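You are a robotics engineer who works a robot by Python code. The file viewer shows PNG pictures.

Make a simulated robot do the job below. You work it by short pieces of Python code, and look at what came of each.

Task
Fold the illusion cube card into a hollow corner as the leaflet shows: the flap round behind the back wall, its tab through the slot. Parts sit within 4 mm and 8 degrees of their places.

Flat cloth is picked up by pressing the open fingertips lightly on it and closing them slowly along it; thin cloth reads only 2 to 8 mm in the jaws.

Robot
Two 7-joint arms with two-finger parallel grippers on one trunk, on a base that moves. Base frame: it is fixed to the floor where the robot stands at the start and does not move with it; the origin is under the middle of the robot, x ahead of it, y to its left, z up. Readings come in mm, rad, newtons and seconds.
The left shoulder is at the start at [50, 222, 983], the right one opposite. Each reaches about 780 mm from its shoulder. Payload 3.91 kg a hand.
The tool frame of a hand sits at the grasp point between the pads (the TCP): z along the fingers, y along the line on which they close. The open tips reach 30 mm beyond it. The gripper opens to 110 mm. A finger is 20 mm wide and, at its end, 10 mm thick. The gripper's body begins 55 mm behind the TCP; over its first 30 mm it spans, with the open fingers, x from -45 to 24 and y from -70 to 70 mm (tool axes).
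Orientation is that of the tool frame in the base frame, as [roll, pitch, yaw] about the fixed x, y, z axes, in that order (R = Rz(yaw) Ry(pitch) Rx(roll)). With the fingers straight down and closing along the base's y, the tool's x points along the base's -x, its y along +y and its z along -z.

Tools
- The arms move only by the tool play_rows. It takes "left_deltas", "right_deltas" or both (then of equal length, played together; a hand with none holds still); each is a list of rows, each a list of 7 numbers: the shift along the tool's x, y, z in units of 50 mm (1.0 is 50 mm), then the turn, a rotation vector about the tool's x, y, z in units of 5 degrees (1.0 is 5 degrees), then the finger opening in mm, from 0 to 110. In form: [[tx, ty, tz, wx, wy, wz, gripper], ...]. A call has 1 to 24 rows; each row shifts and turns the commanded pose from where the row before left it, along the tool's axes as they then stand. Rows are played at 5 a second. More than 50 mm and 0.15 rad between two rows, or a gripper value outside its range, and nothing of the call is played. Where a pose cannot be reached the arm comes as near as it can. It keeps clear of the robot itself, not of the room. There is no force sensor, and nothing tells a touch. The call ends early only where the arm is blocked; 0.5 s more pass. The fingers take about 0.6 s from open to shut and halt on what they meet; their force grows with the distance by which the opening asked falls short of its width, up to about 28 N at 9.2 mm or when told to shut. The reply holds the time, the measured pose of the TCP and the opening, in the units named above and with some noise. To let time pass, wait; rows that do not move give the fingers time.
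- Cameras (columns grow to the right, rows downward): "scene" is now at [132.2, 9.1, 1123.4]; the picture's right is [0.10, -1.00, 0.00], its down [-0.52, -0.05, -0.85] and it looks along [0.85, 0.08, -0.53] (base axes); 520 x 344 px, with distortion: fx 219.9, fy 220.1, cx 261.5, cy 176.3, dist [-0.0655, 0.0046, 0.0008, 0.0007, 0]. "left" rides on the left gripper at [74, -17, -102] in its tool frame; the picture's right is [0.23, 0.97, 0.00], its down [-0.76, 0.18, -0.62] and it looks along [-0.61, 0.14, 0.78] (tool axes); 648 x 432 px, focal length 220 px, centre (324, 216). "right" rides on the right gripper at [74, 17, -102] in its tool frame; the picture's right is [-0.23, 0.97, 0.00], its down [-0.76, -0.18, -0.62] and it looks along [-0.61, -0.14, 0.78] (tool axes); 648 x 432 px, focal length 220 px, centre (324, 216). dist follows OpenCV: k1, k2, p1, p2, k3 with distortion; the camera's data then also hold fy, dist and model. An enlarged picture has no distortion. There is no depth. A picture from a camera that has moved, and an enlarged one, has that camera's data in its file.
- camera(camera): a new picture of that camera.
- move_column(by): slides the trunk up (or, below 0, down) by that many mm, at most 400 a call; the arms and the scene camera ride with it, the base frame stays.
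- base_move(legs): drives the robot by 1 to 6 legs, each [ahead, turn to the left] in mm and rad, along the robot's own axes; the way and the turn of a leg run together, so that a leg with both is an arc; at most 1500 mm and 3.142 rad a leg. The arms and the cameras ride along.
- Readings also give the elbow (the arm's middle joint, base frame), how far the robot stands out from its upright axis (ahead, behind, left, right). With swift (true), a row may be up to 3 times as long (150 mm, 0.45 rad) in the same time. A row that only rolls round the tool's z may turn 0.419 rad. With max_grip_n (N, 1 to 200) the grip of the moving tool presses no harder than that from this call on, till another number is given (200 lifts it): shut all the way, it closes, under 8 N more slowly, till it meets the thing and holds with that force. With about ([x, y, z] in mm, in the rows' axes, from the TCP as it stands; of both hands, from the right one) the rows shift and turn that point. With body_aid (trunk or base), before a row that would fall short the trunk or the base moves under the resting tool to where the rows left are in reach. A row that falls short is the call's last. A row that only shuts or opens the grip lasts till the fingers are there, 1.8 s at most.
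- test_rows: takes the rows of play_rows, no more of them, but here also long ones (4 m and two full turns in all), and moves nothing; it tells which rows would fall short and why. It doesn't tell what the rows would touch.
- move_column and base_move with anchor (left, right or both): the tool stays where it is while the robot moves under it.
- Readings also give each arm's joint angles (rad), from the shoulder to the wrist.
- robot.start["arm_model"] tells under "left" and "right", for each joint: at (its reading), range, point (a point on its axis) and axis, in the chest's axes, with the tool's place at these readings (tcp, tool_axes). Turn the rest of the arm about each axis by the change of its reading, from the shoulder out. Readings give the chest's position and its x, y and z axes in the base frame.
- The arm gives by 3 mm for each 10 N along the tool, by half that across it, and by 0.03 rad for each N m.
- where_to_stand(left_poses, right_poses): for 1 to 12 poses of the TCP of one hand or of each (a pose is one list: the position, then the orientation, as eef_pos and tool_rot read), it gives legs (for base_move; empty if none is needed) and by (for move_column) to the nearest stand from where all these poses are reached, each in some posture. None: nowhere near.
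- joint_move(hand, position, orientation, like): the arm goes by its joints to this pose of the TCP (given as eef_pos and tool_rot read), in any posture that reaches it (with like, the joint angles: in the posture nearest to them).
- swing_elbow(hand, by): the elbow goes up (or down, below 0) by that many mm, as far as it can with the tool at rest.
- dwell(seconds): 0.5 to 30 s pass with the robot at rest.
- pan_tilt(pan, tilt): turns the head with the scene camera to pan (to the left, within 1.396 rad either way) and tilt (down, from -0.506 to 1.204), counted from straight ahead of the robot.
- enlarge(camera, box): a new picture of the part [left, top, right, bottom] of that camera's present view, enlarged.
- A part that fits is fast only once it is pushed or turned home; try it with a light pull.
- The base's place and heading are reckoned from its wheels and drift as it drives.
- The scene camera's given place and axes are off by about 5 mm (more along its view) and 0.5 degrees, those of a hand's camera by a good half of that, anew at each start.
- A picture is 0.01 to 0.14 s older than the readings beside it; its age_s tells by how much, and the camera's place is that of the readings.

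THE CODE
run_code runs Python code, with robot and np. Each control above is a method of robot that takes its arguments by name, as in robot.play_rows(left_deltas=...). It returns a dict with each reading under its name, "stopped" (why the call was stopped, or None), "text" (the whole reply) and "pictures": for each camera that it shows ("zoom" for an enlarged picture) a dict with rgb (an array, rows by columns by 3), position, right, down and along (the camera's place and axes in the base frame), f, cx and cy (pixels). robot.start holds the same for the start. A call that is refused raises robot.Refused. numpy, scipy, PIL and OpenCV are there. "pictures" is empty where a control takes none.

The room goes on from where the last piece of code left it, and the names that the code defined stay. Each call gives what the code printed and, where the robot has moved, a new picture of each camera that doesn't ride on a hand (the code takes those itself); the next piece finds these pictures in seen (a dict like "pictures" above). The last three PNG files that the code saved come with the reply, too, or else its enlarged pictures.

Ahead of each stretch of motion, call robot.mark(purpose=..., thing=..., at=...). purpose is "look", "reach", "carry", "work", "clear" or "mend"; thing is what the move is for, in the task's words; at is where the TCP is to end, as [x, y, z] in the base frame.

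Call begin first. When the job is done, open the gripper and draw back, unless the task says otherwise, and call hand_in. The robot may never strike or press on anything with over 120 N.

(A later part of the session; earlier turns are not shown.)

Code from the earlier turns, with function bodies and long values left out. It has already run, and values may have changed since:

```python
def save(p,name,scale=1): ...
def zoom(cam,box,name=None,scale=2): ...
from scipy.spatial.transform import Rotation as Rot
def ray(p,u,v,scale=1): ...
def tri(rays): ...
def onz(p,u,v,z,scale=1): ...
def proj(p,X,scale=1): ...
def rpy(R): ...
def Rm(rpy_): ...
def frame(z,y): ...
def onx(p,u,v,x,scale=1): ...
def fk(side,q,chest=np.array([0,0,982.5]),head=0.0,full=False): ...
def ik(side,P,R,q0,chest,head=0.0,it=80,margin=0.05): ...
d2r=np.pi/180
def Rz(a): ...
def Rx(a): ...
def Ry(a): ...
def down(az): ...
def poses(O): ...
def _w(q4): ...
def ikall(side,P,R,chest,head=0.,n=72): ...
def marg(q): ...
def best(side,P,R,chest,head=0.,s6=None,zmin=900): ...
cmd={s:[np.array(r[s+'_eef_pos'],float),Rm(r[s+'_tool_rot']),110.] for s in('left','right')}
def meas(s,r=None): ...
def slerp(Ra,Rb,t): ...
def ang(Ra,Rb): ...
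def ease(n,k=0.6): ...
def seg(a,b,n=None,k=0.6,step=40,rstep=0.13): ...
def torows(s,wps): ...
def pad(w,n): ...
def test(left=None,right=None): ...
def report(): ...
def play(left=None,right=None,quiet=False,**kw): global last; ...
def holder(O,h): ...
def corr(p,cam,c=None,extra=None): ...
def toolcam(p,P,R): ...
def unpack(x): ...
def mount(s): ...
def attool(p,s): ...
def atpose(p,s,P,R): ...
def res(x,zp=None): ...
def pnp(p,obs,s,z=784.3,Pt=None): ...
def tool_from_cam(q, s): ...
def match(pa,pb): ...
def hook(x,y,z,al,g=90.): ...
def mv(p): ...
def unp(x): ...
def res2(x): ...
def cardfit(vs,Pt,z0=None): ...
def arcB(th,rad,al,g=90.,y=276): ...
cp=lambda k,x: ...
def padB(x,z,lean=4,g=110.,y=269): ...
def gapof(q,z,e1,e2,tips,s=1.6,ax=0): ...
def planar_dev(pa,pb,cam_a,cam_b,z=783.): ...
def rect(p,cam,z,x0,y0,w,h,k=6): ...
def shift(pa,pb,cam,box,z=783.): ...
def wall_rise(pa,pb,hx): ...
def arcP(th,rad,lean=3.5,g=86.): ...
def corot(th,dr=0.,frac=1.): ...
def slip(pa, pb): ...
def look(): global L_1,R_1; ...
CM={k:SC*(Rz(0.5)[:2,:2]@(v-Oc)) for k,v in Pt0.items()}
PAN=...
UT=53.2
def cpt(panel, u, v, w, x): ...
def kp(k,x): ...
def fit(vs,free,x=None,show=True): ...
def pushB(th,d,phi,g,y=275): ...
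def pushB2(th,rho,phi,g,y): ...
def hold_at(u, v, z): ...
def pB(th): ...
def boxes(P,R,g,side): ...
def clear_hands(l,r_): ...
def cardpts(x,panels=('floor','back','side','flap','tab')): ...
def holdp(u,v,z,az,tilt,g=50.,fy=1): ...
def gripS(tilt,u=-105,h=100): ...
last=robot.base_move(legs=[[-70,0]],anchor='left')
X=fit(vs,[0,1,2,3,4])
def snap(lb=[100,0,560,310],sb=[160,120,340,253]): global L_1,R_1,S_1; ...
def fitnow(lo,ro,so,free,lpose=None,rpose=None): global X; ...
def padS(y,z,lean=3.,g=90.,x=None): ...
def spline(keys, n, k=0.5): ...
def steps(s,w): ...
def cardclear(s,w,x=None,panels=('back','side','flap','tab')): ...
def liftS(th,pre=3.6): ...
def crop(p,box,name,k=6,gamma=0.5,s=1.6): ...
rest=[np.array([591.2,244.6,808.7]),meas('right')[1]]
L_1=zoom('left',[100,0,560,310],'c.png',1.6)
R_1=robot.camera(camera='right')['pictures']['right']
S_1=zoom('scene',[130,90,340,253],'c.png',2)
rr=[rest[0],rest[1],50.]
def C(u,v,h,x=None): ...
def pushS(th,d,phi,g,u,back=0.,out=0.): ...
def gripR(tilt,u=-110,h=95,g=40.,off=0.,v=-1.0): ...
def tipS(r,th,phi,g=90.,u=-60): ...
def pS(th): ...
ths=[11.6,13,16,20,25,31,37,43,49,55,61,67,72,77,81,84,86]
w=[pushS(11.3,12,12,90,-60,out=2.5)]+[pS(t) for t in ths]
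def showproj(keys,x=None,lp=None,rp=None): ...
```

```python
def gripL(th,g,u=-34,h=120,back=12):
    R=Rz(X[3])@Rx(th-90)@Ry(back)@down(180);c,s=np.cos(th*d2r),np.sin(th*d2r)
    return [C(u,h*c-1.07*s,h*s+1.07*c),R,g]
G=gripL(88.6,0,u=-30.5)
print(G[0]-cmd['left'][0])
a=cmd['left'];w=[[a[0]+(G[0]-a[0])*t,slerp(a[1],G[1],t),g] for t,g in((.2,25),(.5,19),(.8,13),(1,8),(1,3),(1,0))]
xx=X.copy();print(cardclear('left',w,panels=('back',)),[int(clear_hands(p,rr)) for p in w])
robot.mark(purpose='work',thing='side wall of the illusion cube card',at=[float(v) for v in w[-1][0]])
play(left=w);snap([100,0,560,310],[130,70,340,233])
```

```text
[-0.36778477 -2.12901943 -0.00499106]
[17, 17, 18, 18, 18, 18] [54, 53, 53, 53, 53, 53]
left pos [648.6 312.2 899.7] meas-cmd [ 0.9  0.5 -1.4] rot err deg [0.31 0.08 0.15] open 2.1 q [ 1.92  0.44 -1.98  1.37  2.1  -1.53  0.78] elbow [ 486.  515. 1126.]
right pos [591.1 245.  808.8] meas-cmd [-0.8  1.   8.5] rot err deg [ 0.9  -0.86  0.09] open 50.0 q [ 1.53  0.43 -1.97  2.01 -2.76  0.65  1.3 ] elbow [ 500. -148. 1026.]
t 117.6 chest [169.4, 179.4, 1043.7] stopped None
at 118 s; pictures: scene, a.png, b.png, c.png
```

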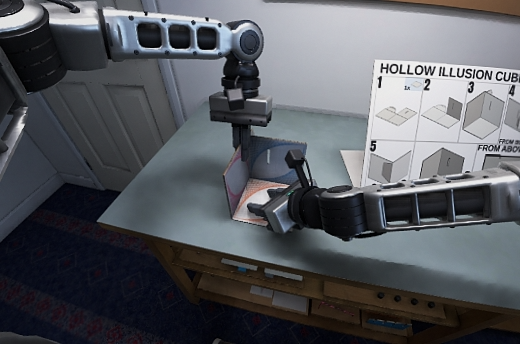

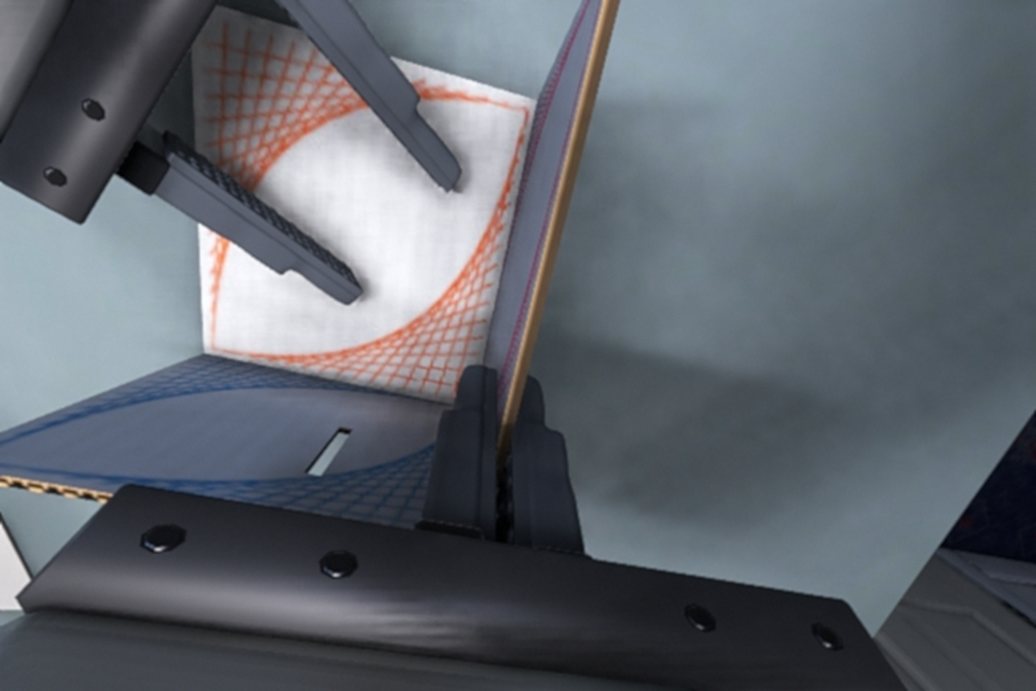

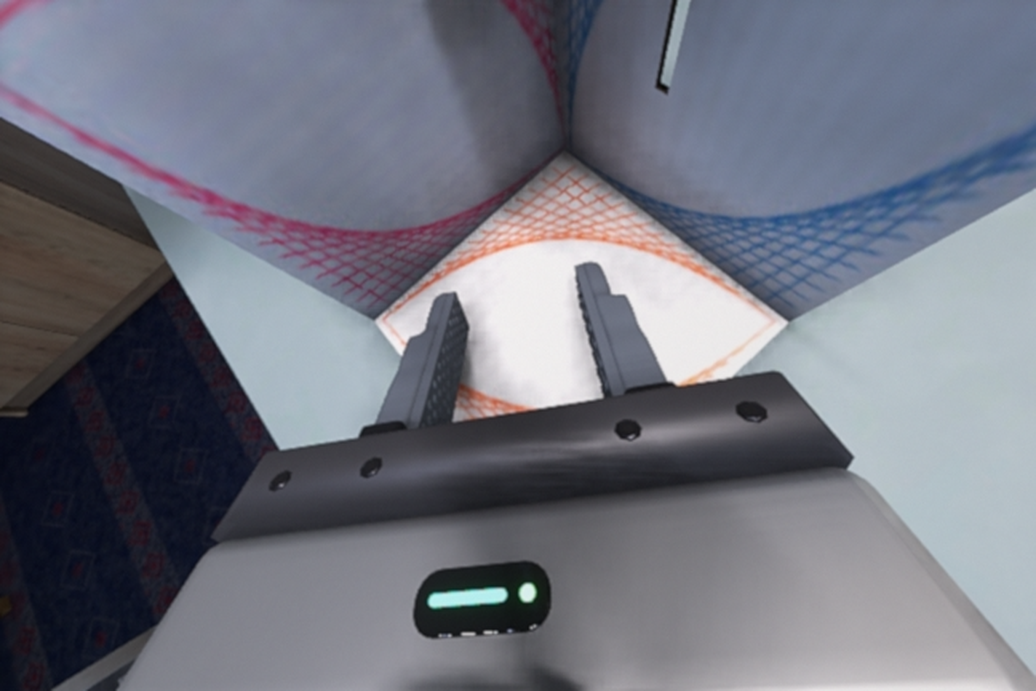

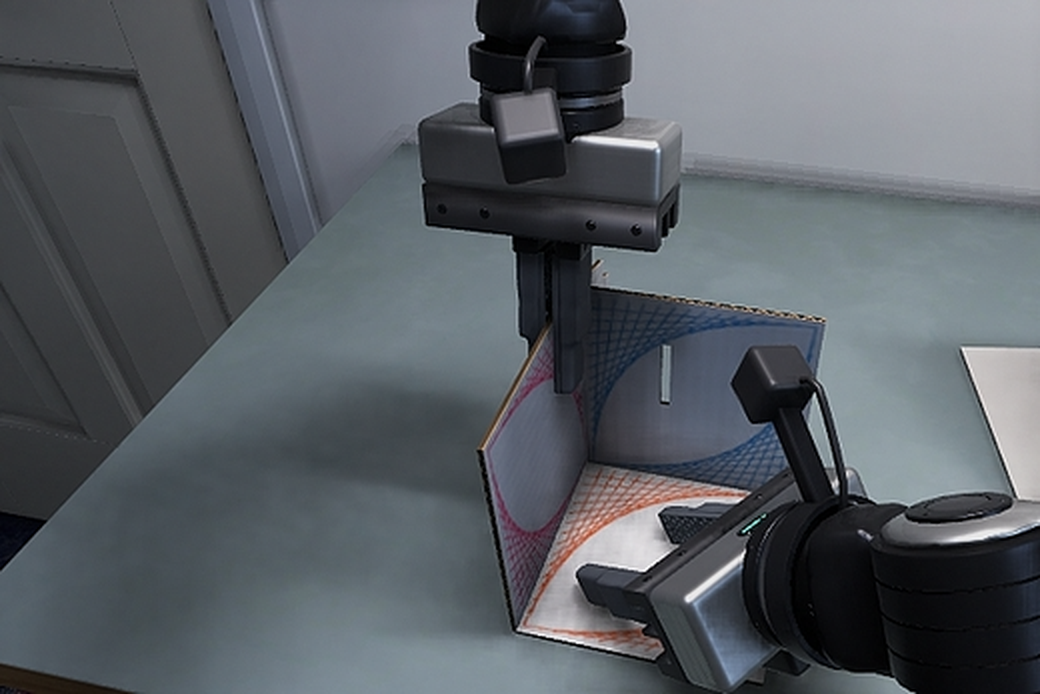

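```python
X[5]=88.3
fitnow({'hbi':(204,354),'hsi':(535,102)},{'hbi':(788,321),'hsi':(375,320),'slnL':(657,87)},{'sNL':(483,449),'bFR':(824,323),'hsi':(516,628)},[0,1,3,4,5])
def gripR(tilt,u=-112,h=100,g=40.,off=0.,dv=0.,az=0.,th=None):
    th=X[5] if th is None else th
    c,s=np.cos(th*d2r),np.sin(th*d2r)
    R=Rz(X[3]+az)@Rx(th-90)@Ry(-tilt)@down(0);return [C(u,h*c-1.07*s+dv,h*s+1.07*c)-R[:,2]*off,R,g]
k0=cmd['right'];k1=[k0[0]+np.array([-8,-8,30.]),k0[1],50.]
k2=[C(-148,-68,92),Rz(28)@Ry(-53)@down(0),46.]
keys=[k0,k1,k2,gripR(55,off=64,dv=-16,az=6,g=40),gripR(55,off=48,dv=-2,g=36),gripR(55,off=22,g=30),gripR(55,g=22)]
w=spline(keys,16)
print(steps('right',w));print([int(clear_hands(cmd['left'],p)) for p in w]);print(cardclear('right',w,panels=('back','side')))
t=test(right=w)
q=np.array(last['right_joint angles']);ch=np.array(last['chest position'])
for p in w:
    q,e1,e2=ik('right',p[0],p[1],q,ch);print(q.round(2),round(e1,1))
```

```text
x [678.32 308.1  783.68  -2.16  89.73  88.48   0.     0.     2.57] rms 0.57 view shifts [[0.3, -0.1, 0.9], [-0.1, 0.6, 0.6], [1.0, -0.1, 0.6]]
(np.float64(20.8), np.float64(0.128))
[54, 57, 63, 63, 62, 65, 68, 70, 72, 76, 79, 80, 68, 51, 35, 23]
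[27, 31, 31, 30, 29, 28, 27, 25, 19, 12, 10, 7, 15, 15, 13, 11]
16 rows: every row is in reach
[ 1.18  0.51 -1.55  2.02 -2.55  0.83  0.79] 0.0
[ 1.19  0.52 -1.52  2.06 -2.52  0.87  0.78] 0.0
[ 1.18  0.52 -1.49  2.1  -2.53  0.93  0.8 ] 0.0
[ 1.15  0.5  -1.46  2.16 -2.59  1.04  0.88] 0.0
[ 1.24  0.45 -1.55  2.21 -2.67  1.15  1.1 ] 0.0
[ 1.6   0.32 -1.86  2.26 -2.69  1.2   1.59] 0.0
[ 1.79  0.17 -1.97  2.27 -2.61  1.3   1.89] 0.0
[ 1.82  0.08 -1.93  2.26 -2.52  1.42  1.98] 0.0
[ 1.84 -0.01 -1.87  2.21 -2.41  1.54  2.04] 0.0
[ 1.87 -0.11 -1.82  2.13 -2.31  1.64  2.09] 0.0
[ 1.9  -0.2  -1.8   2.04 -2.21  1.69  2.14] 0.0
[ 1.92 -0.29 -1.79  1.93 -2.14  1.73  2.18] 0.0
[ 1.88 -0.35 -1.8   1.79 -2.13  1.75  2.18] 0.0
[ 1.83 -0.33 -1.83  1.76 -2.19  1.73  2.14] 0.0
[ 1.79 -0.32 -1.85  1.73 -2.23  1.71  2.12] 0.0
[ 1.76 -0.31 -1.87  1.7  -2.27  1.69  2.09] 0.0
at 118 s; pictures: scene
```

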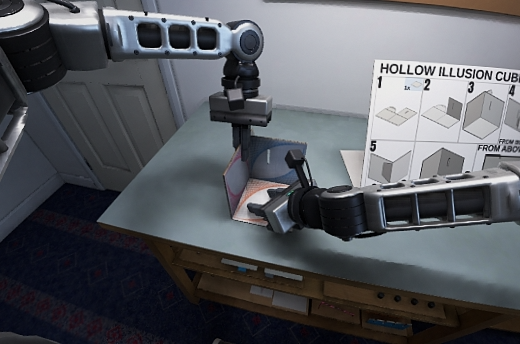

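```python
keys=[k0,k1,k2,gripR(55,off=72,dv=-18,az=6,g=40),gripR(56,off=54,dv=-1,g=36),gripR(57,off=24,g=28),gripR(57,u=-113,g=18)]
w=spline(keys,17)
print(steps('right',w));print([int(clear_hands(cmd['left'],p)) for p in w]);print(cardclear('right',w,panels=('back','side')))
t=test(right=w)
if 'every row' in t['text']:
    robot.mark(purpose='reach',thing='front corner of the side wall',at=[float(v) for v in w[-1][0]])
    play(right=w);snap([100,0,560,310],[130,70,340,233])
```

```text
(np.float64(19.6), np.float64(0.124))
[53, 57, 62, 64, 62, 63, 67, 70, 73, 78, 84, 88, 84, 70, 54, 40, 29]
[27, 31, 31, 31, 29, 28, 27, 27, 24, 20, 16, 14, 12, 16, 14, 11, 9]
17 rows: every row is in reach
left pos [650.  313.  901.6] meas-cmd [2.3 1.3 0.5] rot err deg [ 0.08  0.15 -0.03] open 2.1 q [ 1.92  0.44 -2.    1.37  2.11 -1.51  0.77] elbow [ 485.  509. 1133.]
right pos [563.5 312.6 881.6] meas-cmd [-2.  -1.3  0.5] rot err deg [-0.21 -0.44 -0.17] open 17.7 q [ 1.77 -0.32 -1.9   1.72 -2.29  1.71  2.13] elbow [ 493.   73. 1095.]
t 121.5 chest [171.2, 178.9, 1047.3] stopped None
at 121 s; pictures: scene, a.png, b.png, c.png
```

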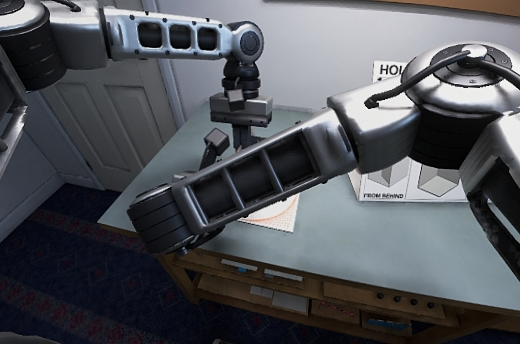

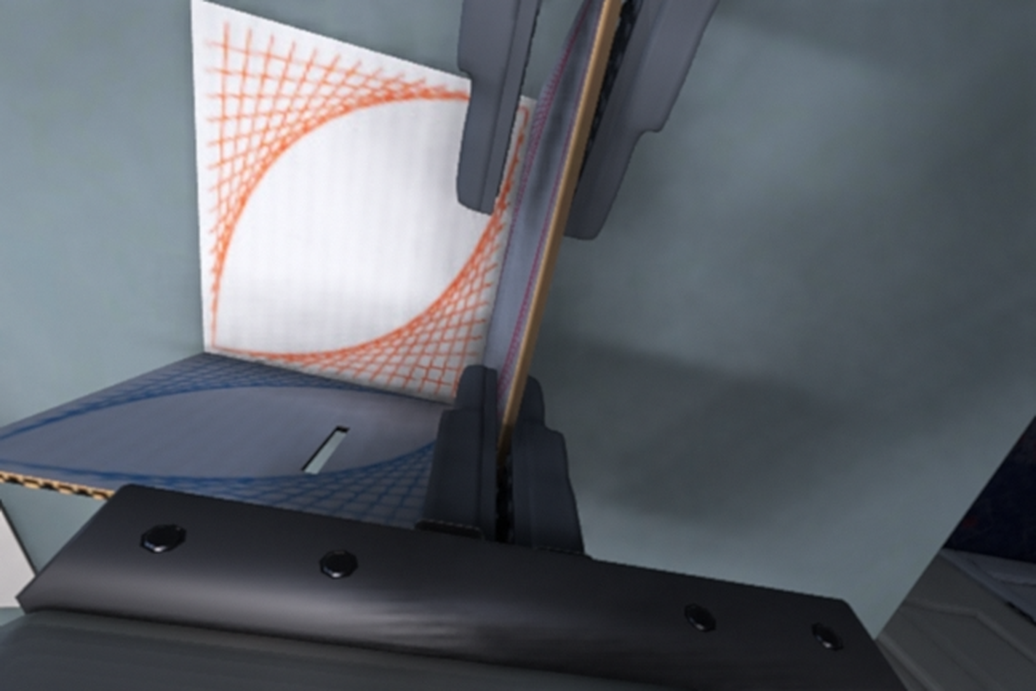

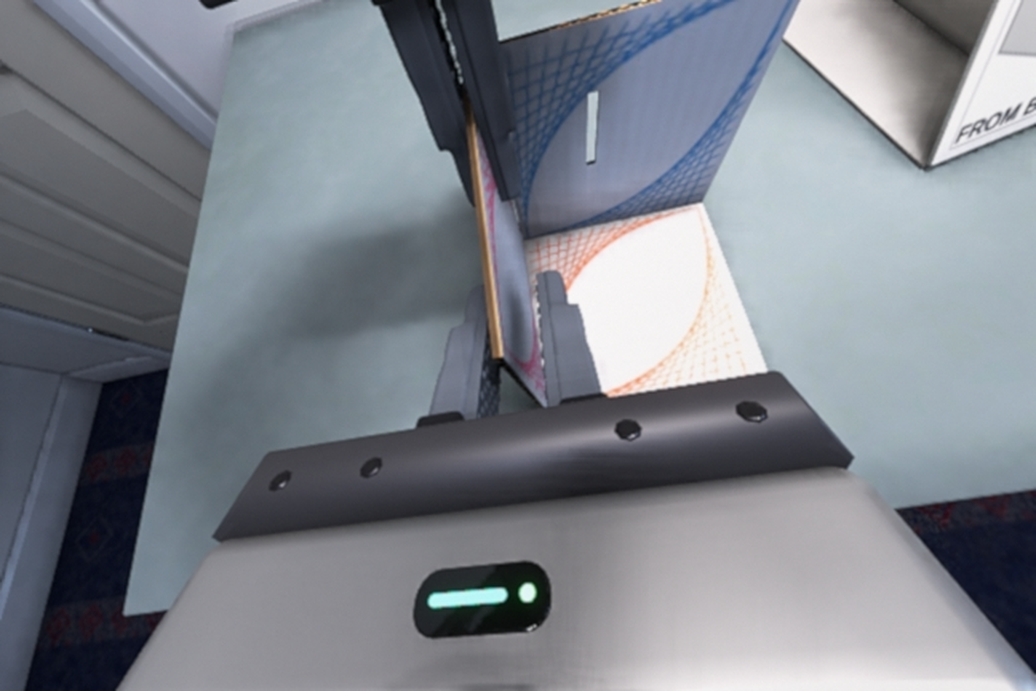

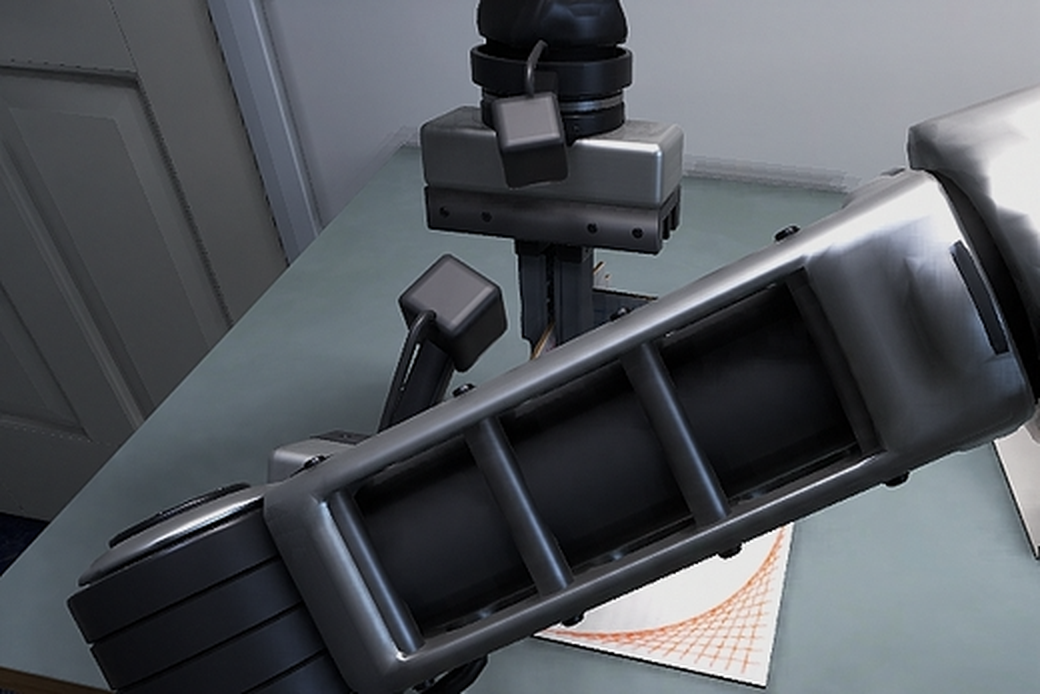

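```python
CM['hci']=np.array([-2.6,-2.5]);PAN['hc']='floor'
rest=cmd['right'][:2]
fitnow({'hbi':(204,352),'hsi':(535,100),'slnL':(348,428),'slnR':(336,426)},{'hbi':(703,203),'hci':(527,240),'slnL':(586,164),'slnR':(595,162),'slfL':(588,94),'slfR':(598,90),'sNL':(503,358),'sNL_':(492,359)},None,[0,1,3,4,5])
showproj(['hbi','hsi','hci','slnL','slnR','slfL','slfR','sNL','sNL_','bFL','bFR'])
q=corr(mount('right') | {k:R_1[k] for k in ('f','cx','cy')},'right')
# wall top edge in the right tool frame, at the known height of the top edge
P,R=cmd['right'][:2];qq=corr(atpose(R_1,'right',P,R),'right')
for uv in((503,358),(492,359),(476,150),(471,150)):
    p=onz(qq,*uv,910.1,1.6);print(uv,(R.T@(p-P)).round(1))
zoom('right',[230,100,430,233],'a.png',1.6);zoom('left',[230,60,430,193],'b.png',1.6);
```

```text
x [678.25 307.19 783.68  -2.32  89.57  87.61   0.     0.     2.57] rms 0.79 view shifts [[0.8, 0.6, 0.8], [1.1, 0.7, 0.1]]
left {'hbi': (206, 352), 'hsi': (535, 105), 'hci': (469, 409), 'slnL': (353, 432), 'slnR': (341, 430), 'slfL': (321, 480), 'slfR': (305, 477), 'sNL': (632, -73), 'sNL_': (649, -66), 'bFL': (458, 562), 'bFR': (-68, 470)}
right {'hbi': (707, 203), 'hsi': (556, 414), 'hci': (529, 241), 'slnL': (590, 166), 'slnR': (598, 164), 'slfL': (592, 96), 'slfR': (602, 93), 'sNL': (508, 360), 'sNL_': (497, 362), 'bFL': (479, 53), 'bFR': (826, -45)}
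scene {'hbi': (796, 503), 'hsi': (523, 632), 'hci': (592, 466), 'slnL': (663, 408), 'slnR': (671, 409), 'slfL': (665, 350), 'slfR': (673, 351), 'sNL': (484, 454), 'sNL_': (478, 453), 'bFL': (581, 291), 'bFR': (827, 327)}
(503, 358) [ 16.   -1.1 -28.6]
(492, 359) [ 16.3  -4.3 -28.5]
(476, 150) [58.4 -1.7 36.5]
(471, 150) [58.7 -3.5 37. ]
at 121 s; pictures: a.png, b.png
```

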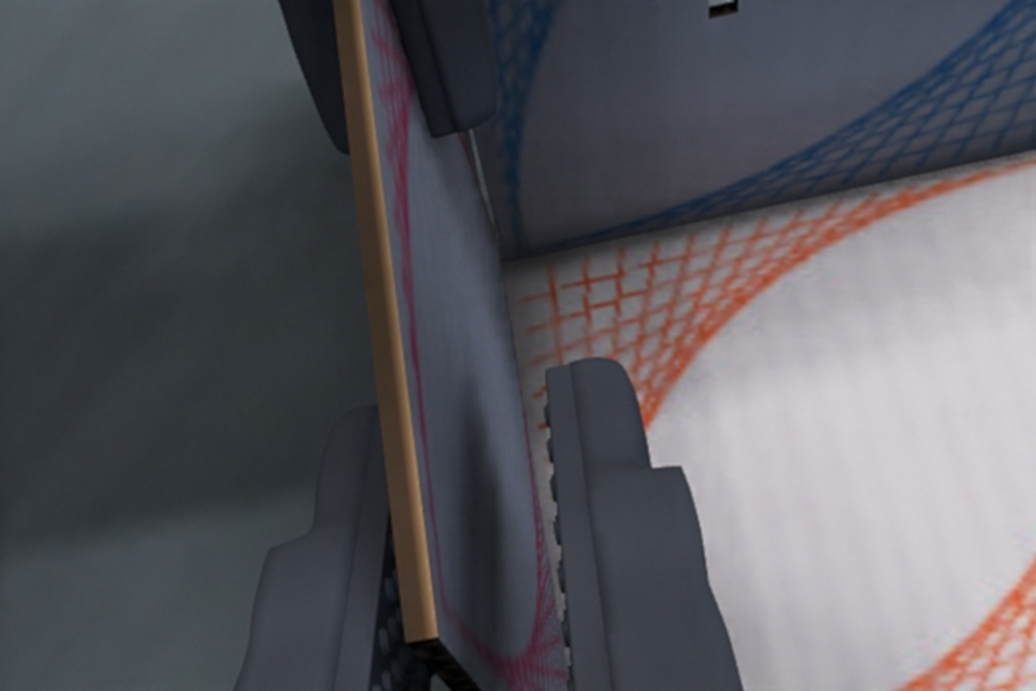

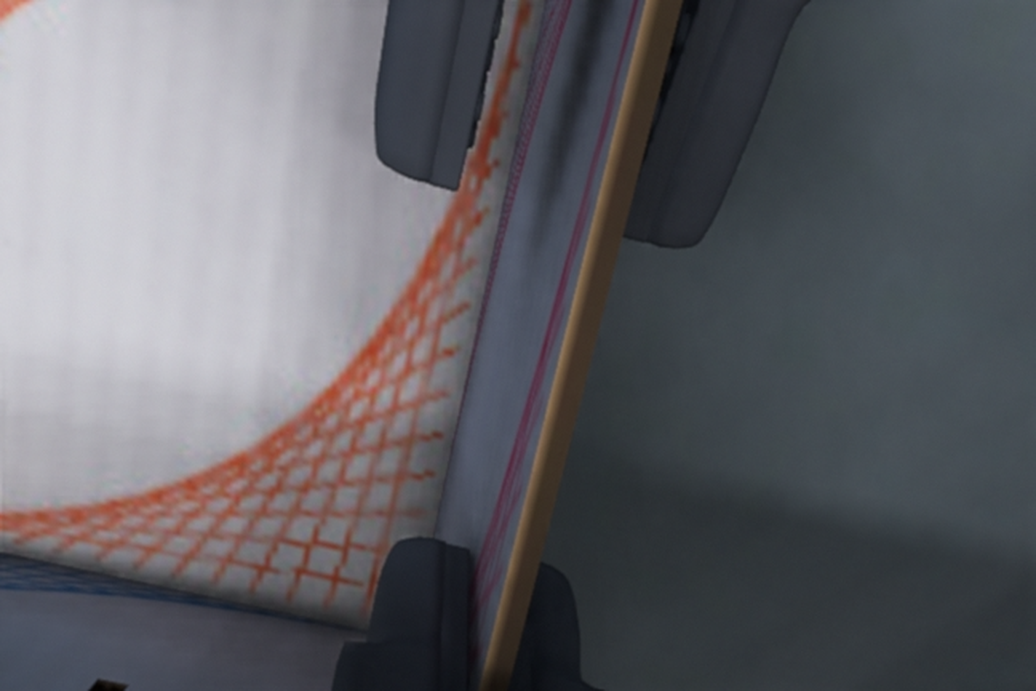

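```python
a=cmd['right'];dv=Rz(X[3])@np.array([0,2.4,0])
w=[[a[0]+dv*t,a[1],g] for t,g in((.5,12),(1,6),(1,0),(1,0))]
robot.mark(purpose='reach',thing='front corner of the side wall',at=[float(v) for v in w[-1][0]])
play(right=w);rest=cmd['right'][:2]
snap([100,0,560,310],[130,70,340,233])
def tabframe(x=None):
    # origin on the tab's hinge line (mid thickness) at height 0, axes: along the flap, outward normal, up the wall
    x=X if x is None else x
    o=cpt('flap',UT,0,-1.5,x);eu=cpt('flap',UT+1,0,-1.5,x)-o;eh=cpt('flap',UT,1,-1.5,x)-o
    return o,np.stack([eu,np.cross(eh,eu),eh],1)
def Lpose(a,n,h,tw,g,x=None):
    # TCP a along / n outside of the tab hinge, in axes turned inward by tw
    o,F=tabframe(x);T=F@Rz(-tw);return [o+T@np.array([a,n,h]),T@down(180),g]
a=cmd['left']
keys=[[a[0],a[1],20.],gripL(X[5],22,u=-24,h=160,back=11),gripL(X[5],22,u=8,h=176,back=7),Lpose(4,0,152,0,20),Lpose(15.5,0,96,0,14)]
w=[[a[0],a[1],12.]]+spline(keys,12)
print(steps('left',w));print([int(clear_hands(p,cmd['right'])) for p in w]);print(cardclear('left',w,panels=('back',)),cardclear('left',w,panels=('side','flap','tab')))
t=test(left=w)
```

```text
left pos [650.1 313.3 901.9] meas-cmd [2.4 1.6 0.8] rot err deg [ 0.03  0.09 -0.02] open 2.1 q [ 1.92  0.44 -2.    1.37  2.11 -1.52  0.76] elbow [ 485.  509. 1133.]
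right pos [565.4 315.7 880.4] meas-cmd [-0.2 -0.6 -0.7] rot err deg [-0.03  0.13 -0.16] open 2.5 q [ 1.76 -0.33 -1.89  1.7  -2.28  1.7   2.13] elbow [ 494.   74. 1093.]
t 122.8 chest [171.3, 178.9, 1047.3] stopped None
(np.float64(22.7), np.float64(0.055))
[29, 31, 38, 48, 60, 74, 82, 90, 97, 101, 105, 107, 107]
[18, 20, 21, 20, 12, 17, 20, 36, 48, 53, 56, 55, 50] [5, 10, 10, 11, 14, 20, 20, 19, 12, 9, 8, 7, 7]
13 rows: every row is in reach
at 123 s; pictures: scene, a.png, b.png, c.png
```

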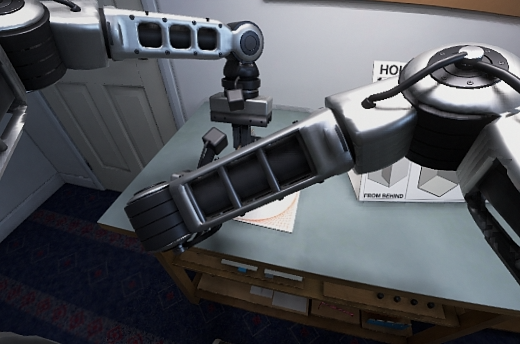

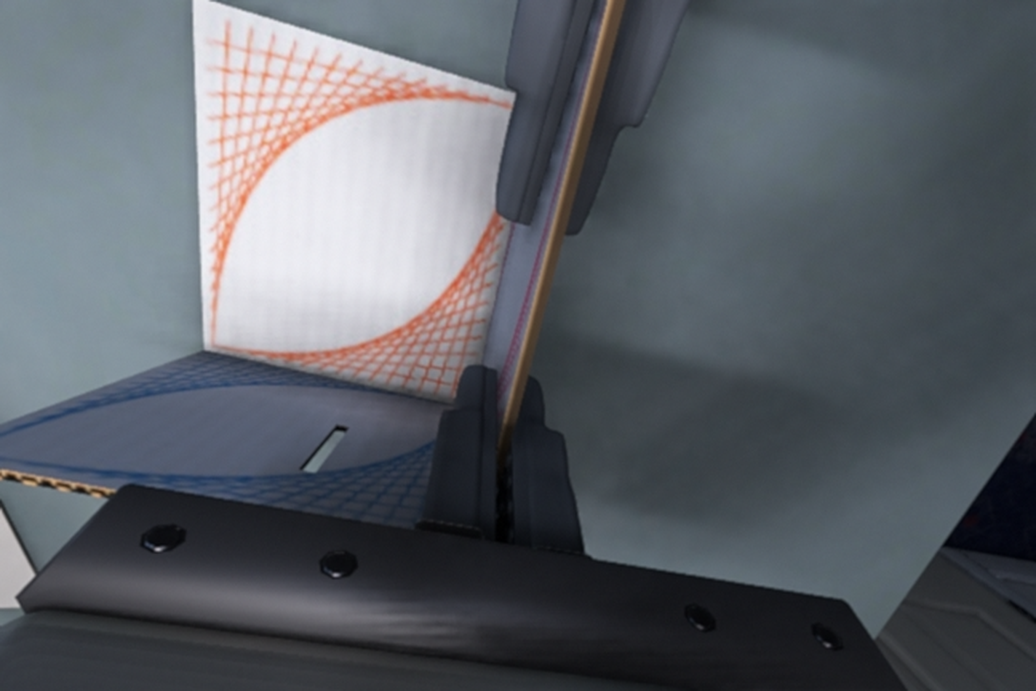

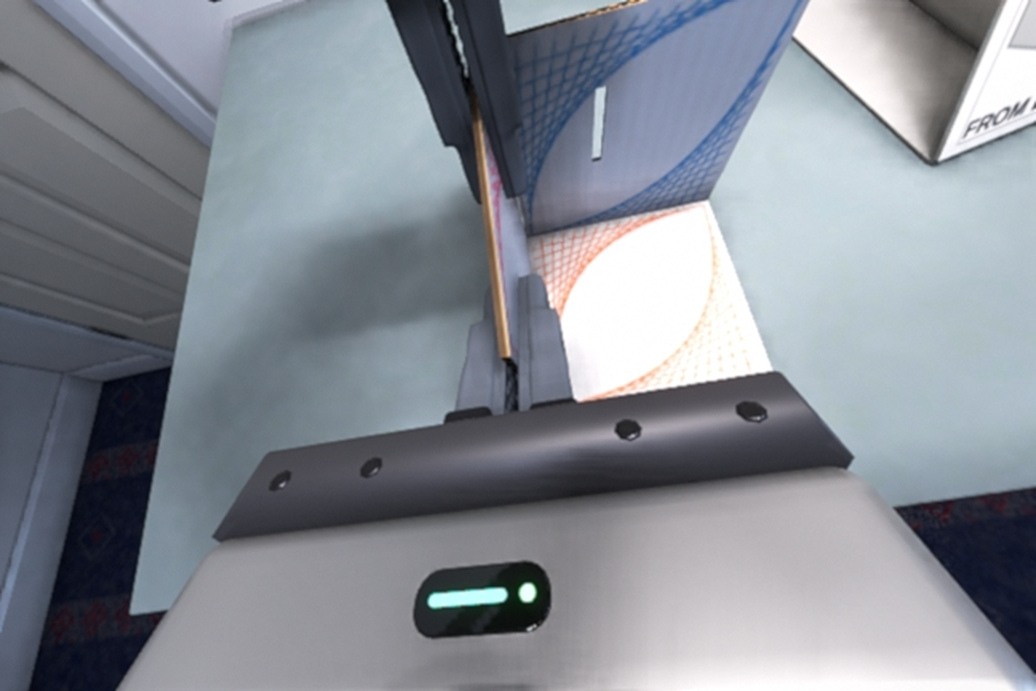

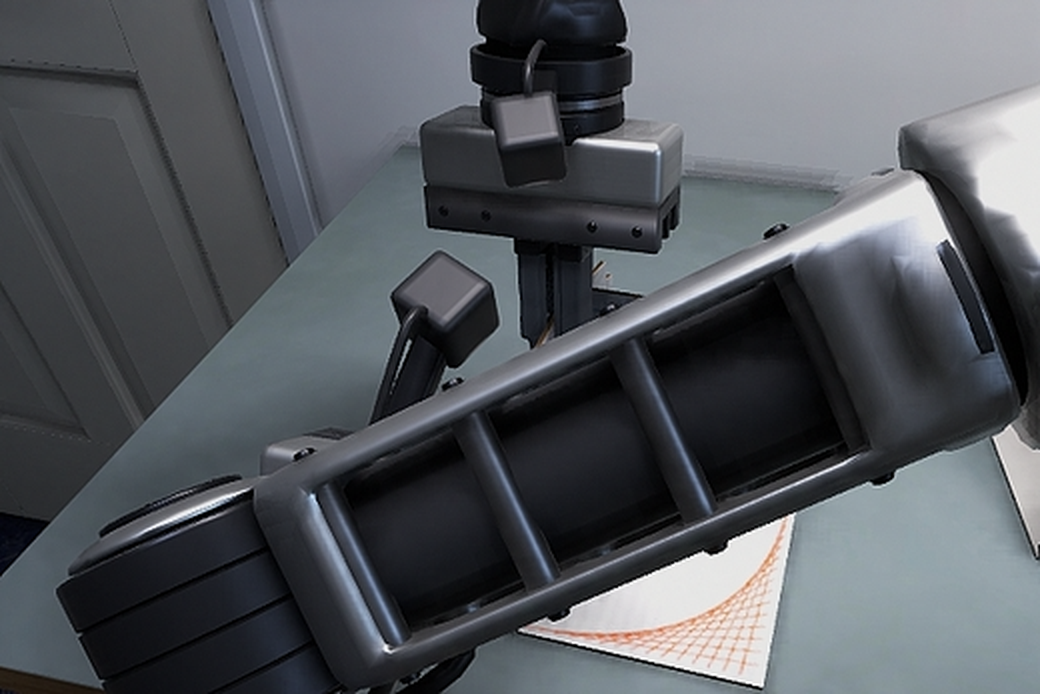

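```python
robot.mark(purpose='reach',thing='tab of the flap',at=[float(v) for v in w[-1][0]])
play(left=w)
L_1=zoom('left',[100,0,560,310],'a.png',1.6);L_2=zoom('left',[260,140,410,240],'c.png',1.6);R_1=robot.camera(camera='right')['pictures']['right'];save(R_1,'b.png',1.6)
```

```text
left pos [749.3 308.2 877.6] meas-cmd [2.3 0.8 0.5] rot err deg [ 0.19  0.16 -0.07] open 14.2 q [ 1.79  0.28 -1.97  0.96  1.98 -1.41  0.57] elbow [ 508.  466. 1101.]
right pos [565.2 316.  880.4] meas-cmd [-0.4 -0.3 -0.7] rot err deg [-0.25  0.02 -0.16] open 2.5 q [ 1.77 -0.33 -1.89  1.7  -2.28  1.71  2.12] elbow [ 493.   71. 1094.]
t 126.7 chest [170.9, 180.4, 1045.1] stopped None
at 127 s; pictures: scene, a.png, c.png, b.png
```

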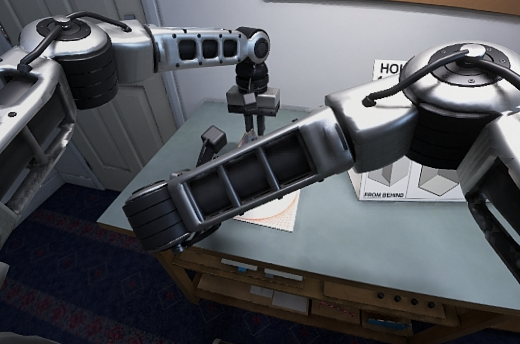

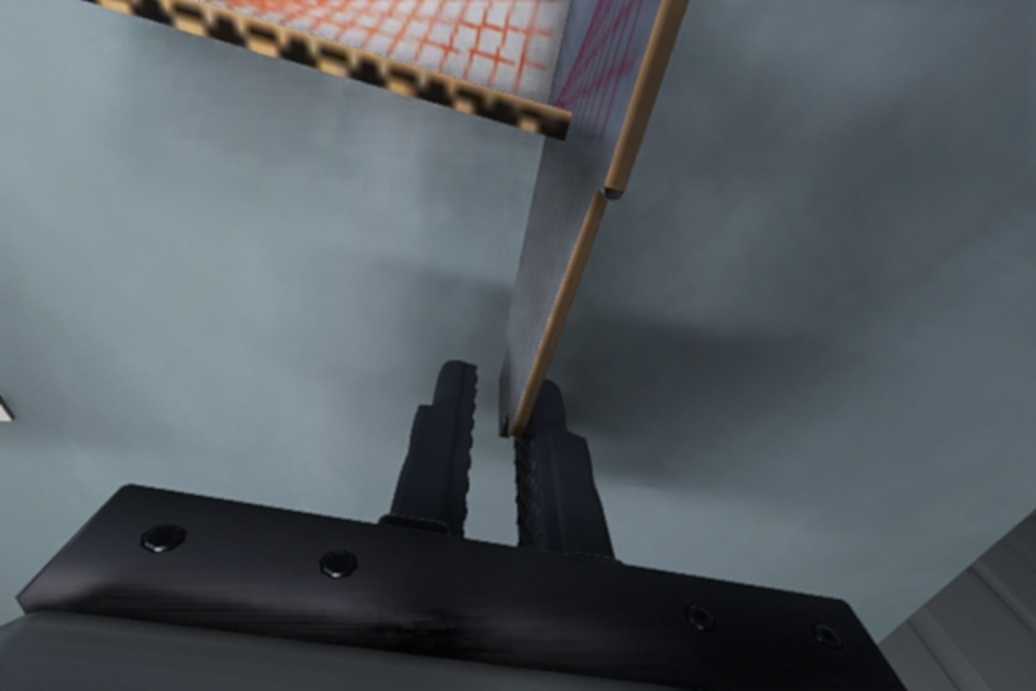

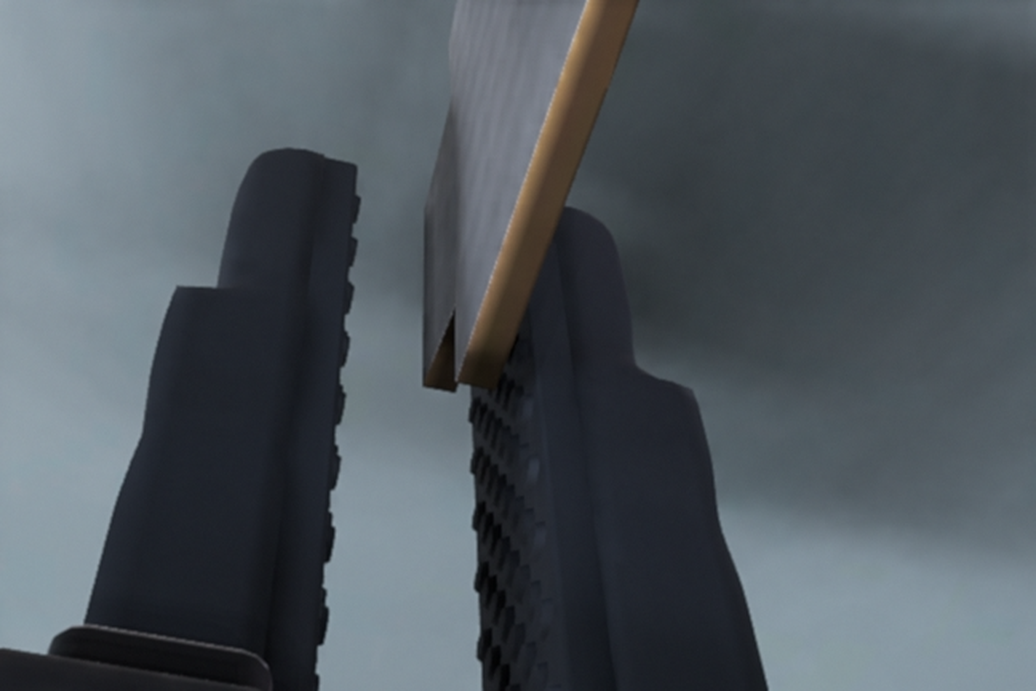

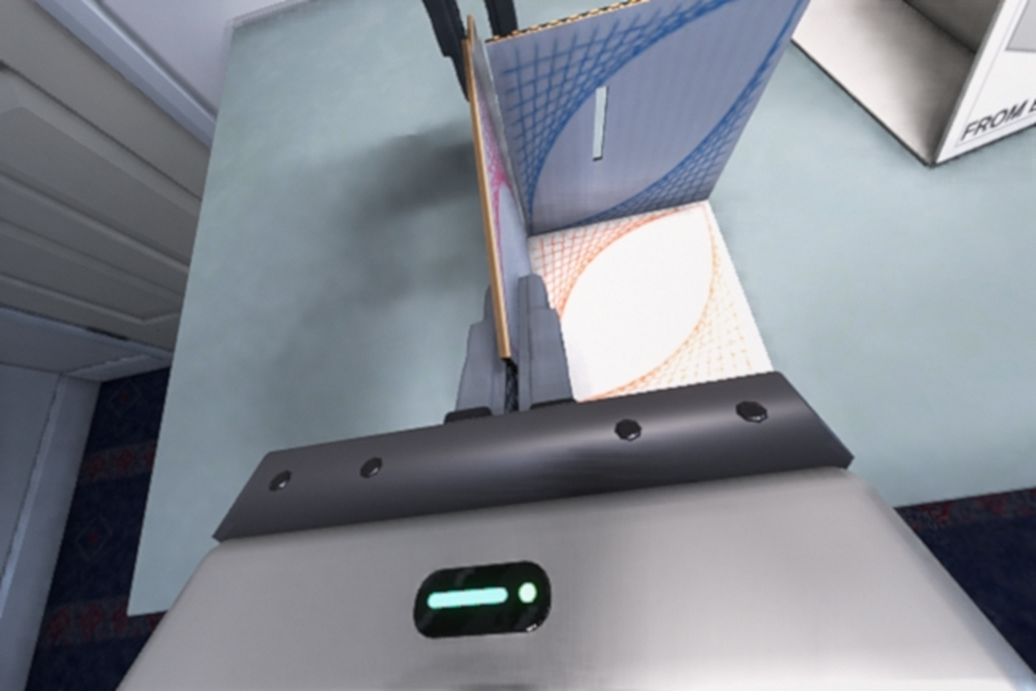

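```python
def lv(p): return atpose(p,'left',*cmd['left'][:2])
def rv(p): return atpose(p,'right',*cmd['right'][:2])
o1={'bFL':(572,113),'bFL_':(565,140),'sFL':(606,187),'sFL_':(624,191),'feL':(511,434),'teR':(500,377)}
o2={'feL':(458,382),'feL_':(494,388),'teL':(423,385),'teR':(425,208)}
oR={'hbi':(708,201),'hci':(531,237),'slnL':(592,161),'slnR':(602,159),'slfL':(596,89),'slfR':(607,86),'sNL':(511,357),'sNL_':(500,358),'bFL':(486,41)}
xa=fit([('left',lv(L_1),1.6,o1),('left',lv(L_2),1.6,o2),('right',rv(R_1),1.6,oR)],[0,1,3,4,5,6])
xl=fit([('left',lv(L_1),1.6,o1),('left',lv(L_2),1.6,o2)],[0,1,3,4,5],x=xa)
P,R=cmd['left'][:2]
for x in(xa,xl):
    o,F=tabframe(x);print('TCP in tab frame',(F.T@(P-o)).round(2),'rot',(Rot.from_matrix(F.T@R@down(180).T).as_rotvec()/d2r).round(2))
for p,o in((L_1,o1),(L_2,o2)):
    print({k:(np.round(proj(corr(lv(p),'left'),[kp(k,xl)],1.6)[0]-o[k],1)).tolist() for k in o})
q=corr(lv(L_2),'left')
for sg in(-1,1):
    for z in (30,3,0,-10):
        print(sg,z,[np.round(proj(q,[P+R@np.array([xx,sg*7.1,z])],1.6)[0]).tolist() for xx in(10,9,-10)])
```

```text
x [677.14 305.53 783.68  -2.05  89.95  86.69  -1.2    0.     2.57] rms 1.12 view shifts [[-0.1, 0.5, 2.0], [0.7, 0.3, -1.0], [1.3, 1.4, 1.3]]
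x [676.46 305.01 783.68  -1.94  89.99  86.68  -1.2    0.     2.57] rms 1.05 view shifts [[-0.5, -0.0, 1.4], [0.5, -0.2, -1.1]]
TCP in tab frame [16.51 -1.54 96.05] rot [ 0.91  0.   -1.47]
TCP in tab frame [17.19 -1.15 96.07] rot [ 0.92  0.01 -1.57]
{'bFL': [-4.9, 6.3], 'bFL_': [-5.3, 9.0], 'sFL': [-9.6, 4.9], 'sFL_': [-5.5, 6.9], 'feL': [-0.5, -1.1], 'teR': [-1.6, -0.7]}
{'feL': [0.8, -8.2], 'feL_': [6.4, -7.3], 'teL': [2.2, -6.6], 'teR': [-3.5, -9.8]}
-1 30 [[368.0, 163.0], [366.0, 173.0], [329.0, 337.0]]
-1 3 [[357.0, 309.0], [355.0, 319.0], [313.0, 497.0]]
-1 0 [[356.0, 328.0], [353.0, 339.0], [311.0, 518.0]]
-1 -10 [[350.0, 398.0], [348.0, 409.0], [304.0, 592.0]]
1 30 [[511.0, 194.0], [508.0, 204.0], [462.0, 364.0]]
1 3 [[524.0, 343.0], [521.0, 353.0], [466.0, 525.0]]
1 0 [[526.0, 362.0], [523.0, 372.0], [467.0, 546.0]]
1 -10 [[532.0, 433.0], [529.0, 444.0], [469.0, 621.0]]
at 127 s; pictures: none, as the robot has not moved
```

```python
xl=fit([('left',lv(L_1),1.6,o1),('left',lv(L_2),1.6,o2)],[0,1,2,3,4,5,6],x=xa)
o,F=tabframe(xl);print('TCP in tab frame',(F.T@(P-o)).round(2),'rot',(Rot.from_matrix(F.T@R@down(180).T).as_rotvec()/d2r).round(2))
for p,o in((L_1,o1),(L_2,o2)):
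    print({k:(np.round(proj(corr(lv(p),'left'),[kp(k,xl)],1.6)[0]-o[k],1)).tolist() for k in o})
for dz in(-1,0,1,2,3):
    print(dz,{k:(R.T@(onz(q,*o2[k],781.1+CM[k[:3]][1]+dz,1.6)-P)).round(1).tolist() for k in o2})
zoom('left',[300,165,360,205],'a.png',1.6);zoom('left',[330,30,400,100],'b.png',1.6);
```

```text
x [676.94 305.21 784.08   4.03  90.32  86.9    5.05   0.     2.57] rms 0.98 view shifts [[-0.4, 0.1, 0.9], [0.4, -0.1, -0.9]]
TCP in tab frame [17.28 -0.99 95.27] rot [ 0.69  0.33 -1.29]
{'bFL': [-5.2, 4.6], 'bFL_': [-3.1, 8.1], 'sFL': [-8.5, 5.5], 'sFL_': [-3.5, 4.8], 'feL': [-0.9, -0.1], 'teR': [-1.6, 0.7]}
{'feL': [-0.2, -5.1], 'feL_': [5.6, -4.0], 'teL': [1.0, -2.6], 'teR': [-3.6, -5.4]}
-1 {'feL': [16.1, -0.3, -14.5], 'feL_': [16.3, 2.3, -14.6], 'teL': [5.2, -0.4, 1.2], 'teR': [5.1, -0.4, 33.1]}
0 {'feL': [16.8, -0.5, -15.5], 'feL_': [16.9, 2.1, -15.6], 'teL': [5.8, -0.6, 0.2], 'teR': [5.6, -0.5, 32.1]}
1 {'feL': [17.4, -0.7, -16.5], 'feL_': [17.6, 1.9, -16.6], 'teL': [6.5, -0.7, -0.8], 'teR': [6.1, -0.6, 31.1]}
2 {'feL': [18.1, -0.8, -17.5], 'feL_': [18.2, 1.7, -17.6], 'teL': [7.1, -0.9, -1.8], 'teR': [6.6, -0.7, 30.1]}
3 {'feL': [18.7, -1.0, -18.5], 'feL_': [18.8, 1.5, -18.6], 'teL': [7.7, -1.0, -2.8], 'teR': [7.1, -0.8, 29.2]}
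at 127 s; pictures: a.png, b.png
```

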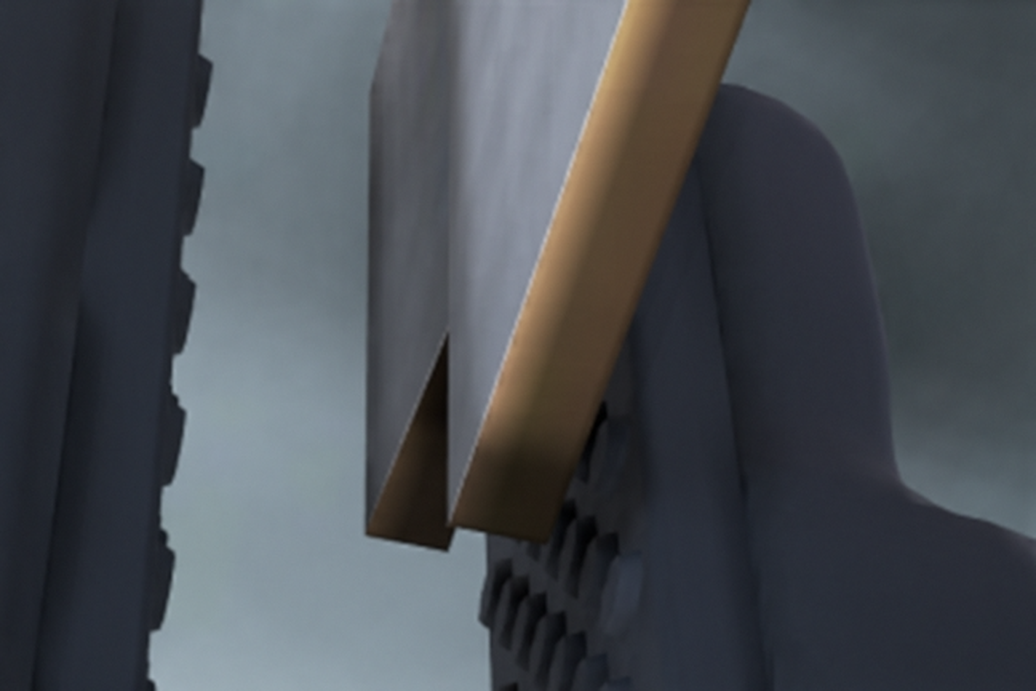

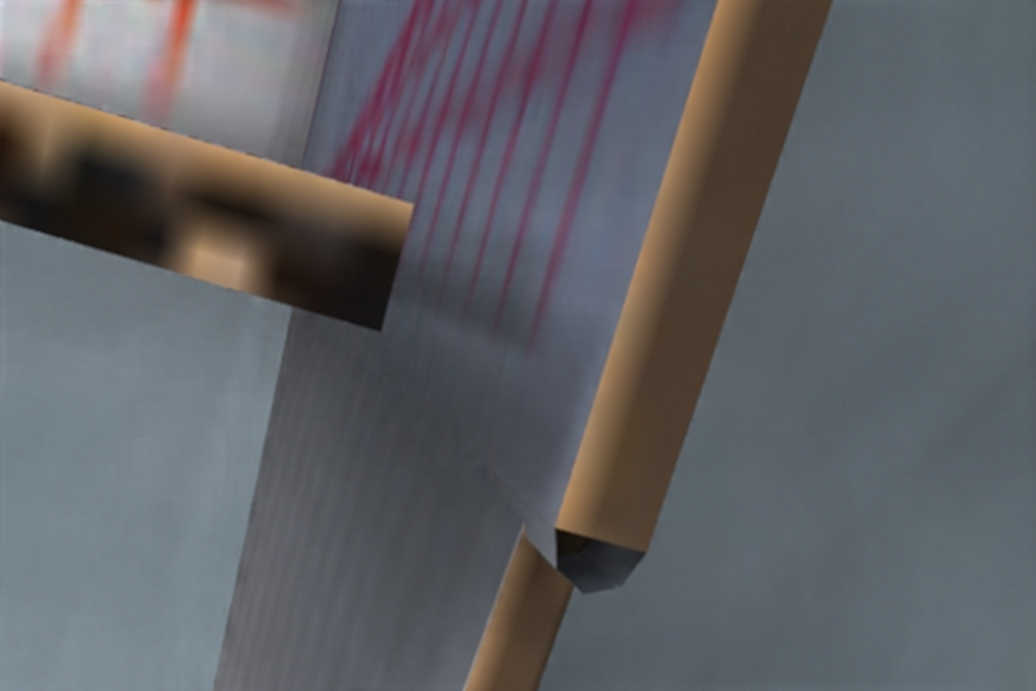

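```python
P,R=cmd['left'][:2]
TO=P+R@np.array([17.0,0.75,0]);TF=R@down(180).T
def Lt(a,n,tw,g,dh=0.):
    T=TF@Rz(-tw);return [TO+T@np.array([a,n,dh]),T@down(180),g]
wc=[Lt(15.5,0,0,10,-1),Lt(14.5,0,0,6,-2),Lt(14.5,0,0,0,-2),Lt(14.5,0,0,0,-2)]
wt=[Lt(14.5,0,100*t,0,-2) for t in ease(16,0.6)]
print(steps('left',wc+wt));t=test(left=wc+wt)
q=np.array(last['left_joint angles']);ch=np.array(last['chest position'])
for p in wt[1::2]:
    q,e1,e2=ik('left',p[0],p[1],q,ch);print(q.round(2),round(e1,1))
print(cardclear('left',wt,panels=('back','side')),[int(clear_hands(p,cmd['right'])) for p in wt])
```

```text
(np.float64(2.1), np.float64(0.146))
20 rows: every row is in reach
[ 1.79  0.3  -1.95  1.01  1.95 -1.4   0.48] 0.0
[ 1.78  0.3  -1.92  1.01  1.93 -1.41  0.29] 0.0
[ 1.77  0.3  -1.9   1.02  1.91 -1.42  0.04] 0.0
[ 1.76  0.3  -1.88  1.04  1.89 -1.43 -0.22] 0.0
[ 1.75  0.31 -1.86  1.07  1.87 -1.43 -0.49] 0.0
[ 1.75  0.32 -1.84  1.09  1.85 -1.44 -0.73] 0.0
[ 1.74  0.34 -1.82  1.11  1.84 -1.44 -0.92] 0.0
[ 1.74  0.34 -1.81  1.13  1.83 -1.45 -1.04] 0.0
[43, 41, 37, 33, 28, 25, 22, 21, 20, 20, 20, 20, 20, 20, 20, 20] [103, 101, 99, 98, 98, 101, 106, 104, 100, 97, 96, 95, 96, 96, 95, 93]
at 127 s; pictures: scene
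```

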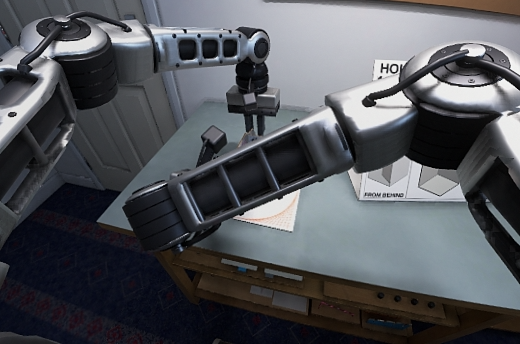

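```python
robot.mark(purpose='work',thing='tab of the flap',at=[float(v) for v in wt[-1][0]])
play(left=wc+wt[:8])
L_1=zoom('left',[100,0,560,310],'a.png',1.6);L_2=zoom('left',[260,120,410,220],'c.png',1.6);R_1=zoom('right',[220,0,420,133],'b.png',1.6)
```

```text
left pos [740.  299.2 876.4] meas-cmd [1.1 2.  0.9] rot err deg [ 0.35  0.11 -0.28] open 2.4 q [ 1.77  0.29 -1.9   1.03  1.91 -1.42 -0.24] elbow [ 507.  469. 1095.]
right pos [565.4 316.3 881. ] meas-cmd [-0.2 -0.  -0.1] rot err deg [-0.34 -0.04  0.1 ] open 2.5 q [ 1.77 -0.34 -1.89  1.7  -2.28  1.7   2.12] elbow [ 493.   72. 1095.]
t 130.1 chest [170.4, 179.0, 1046.6] stopped None
at 130 s; pictures: scene, a.png, c.png, b.png
```

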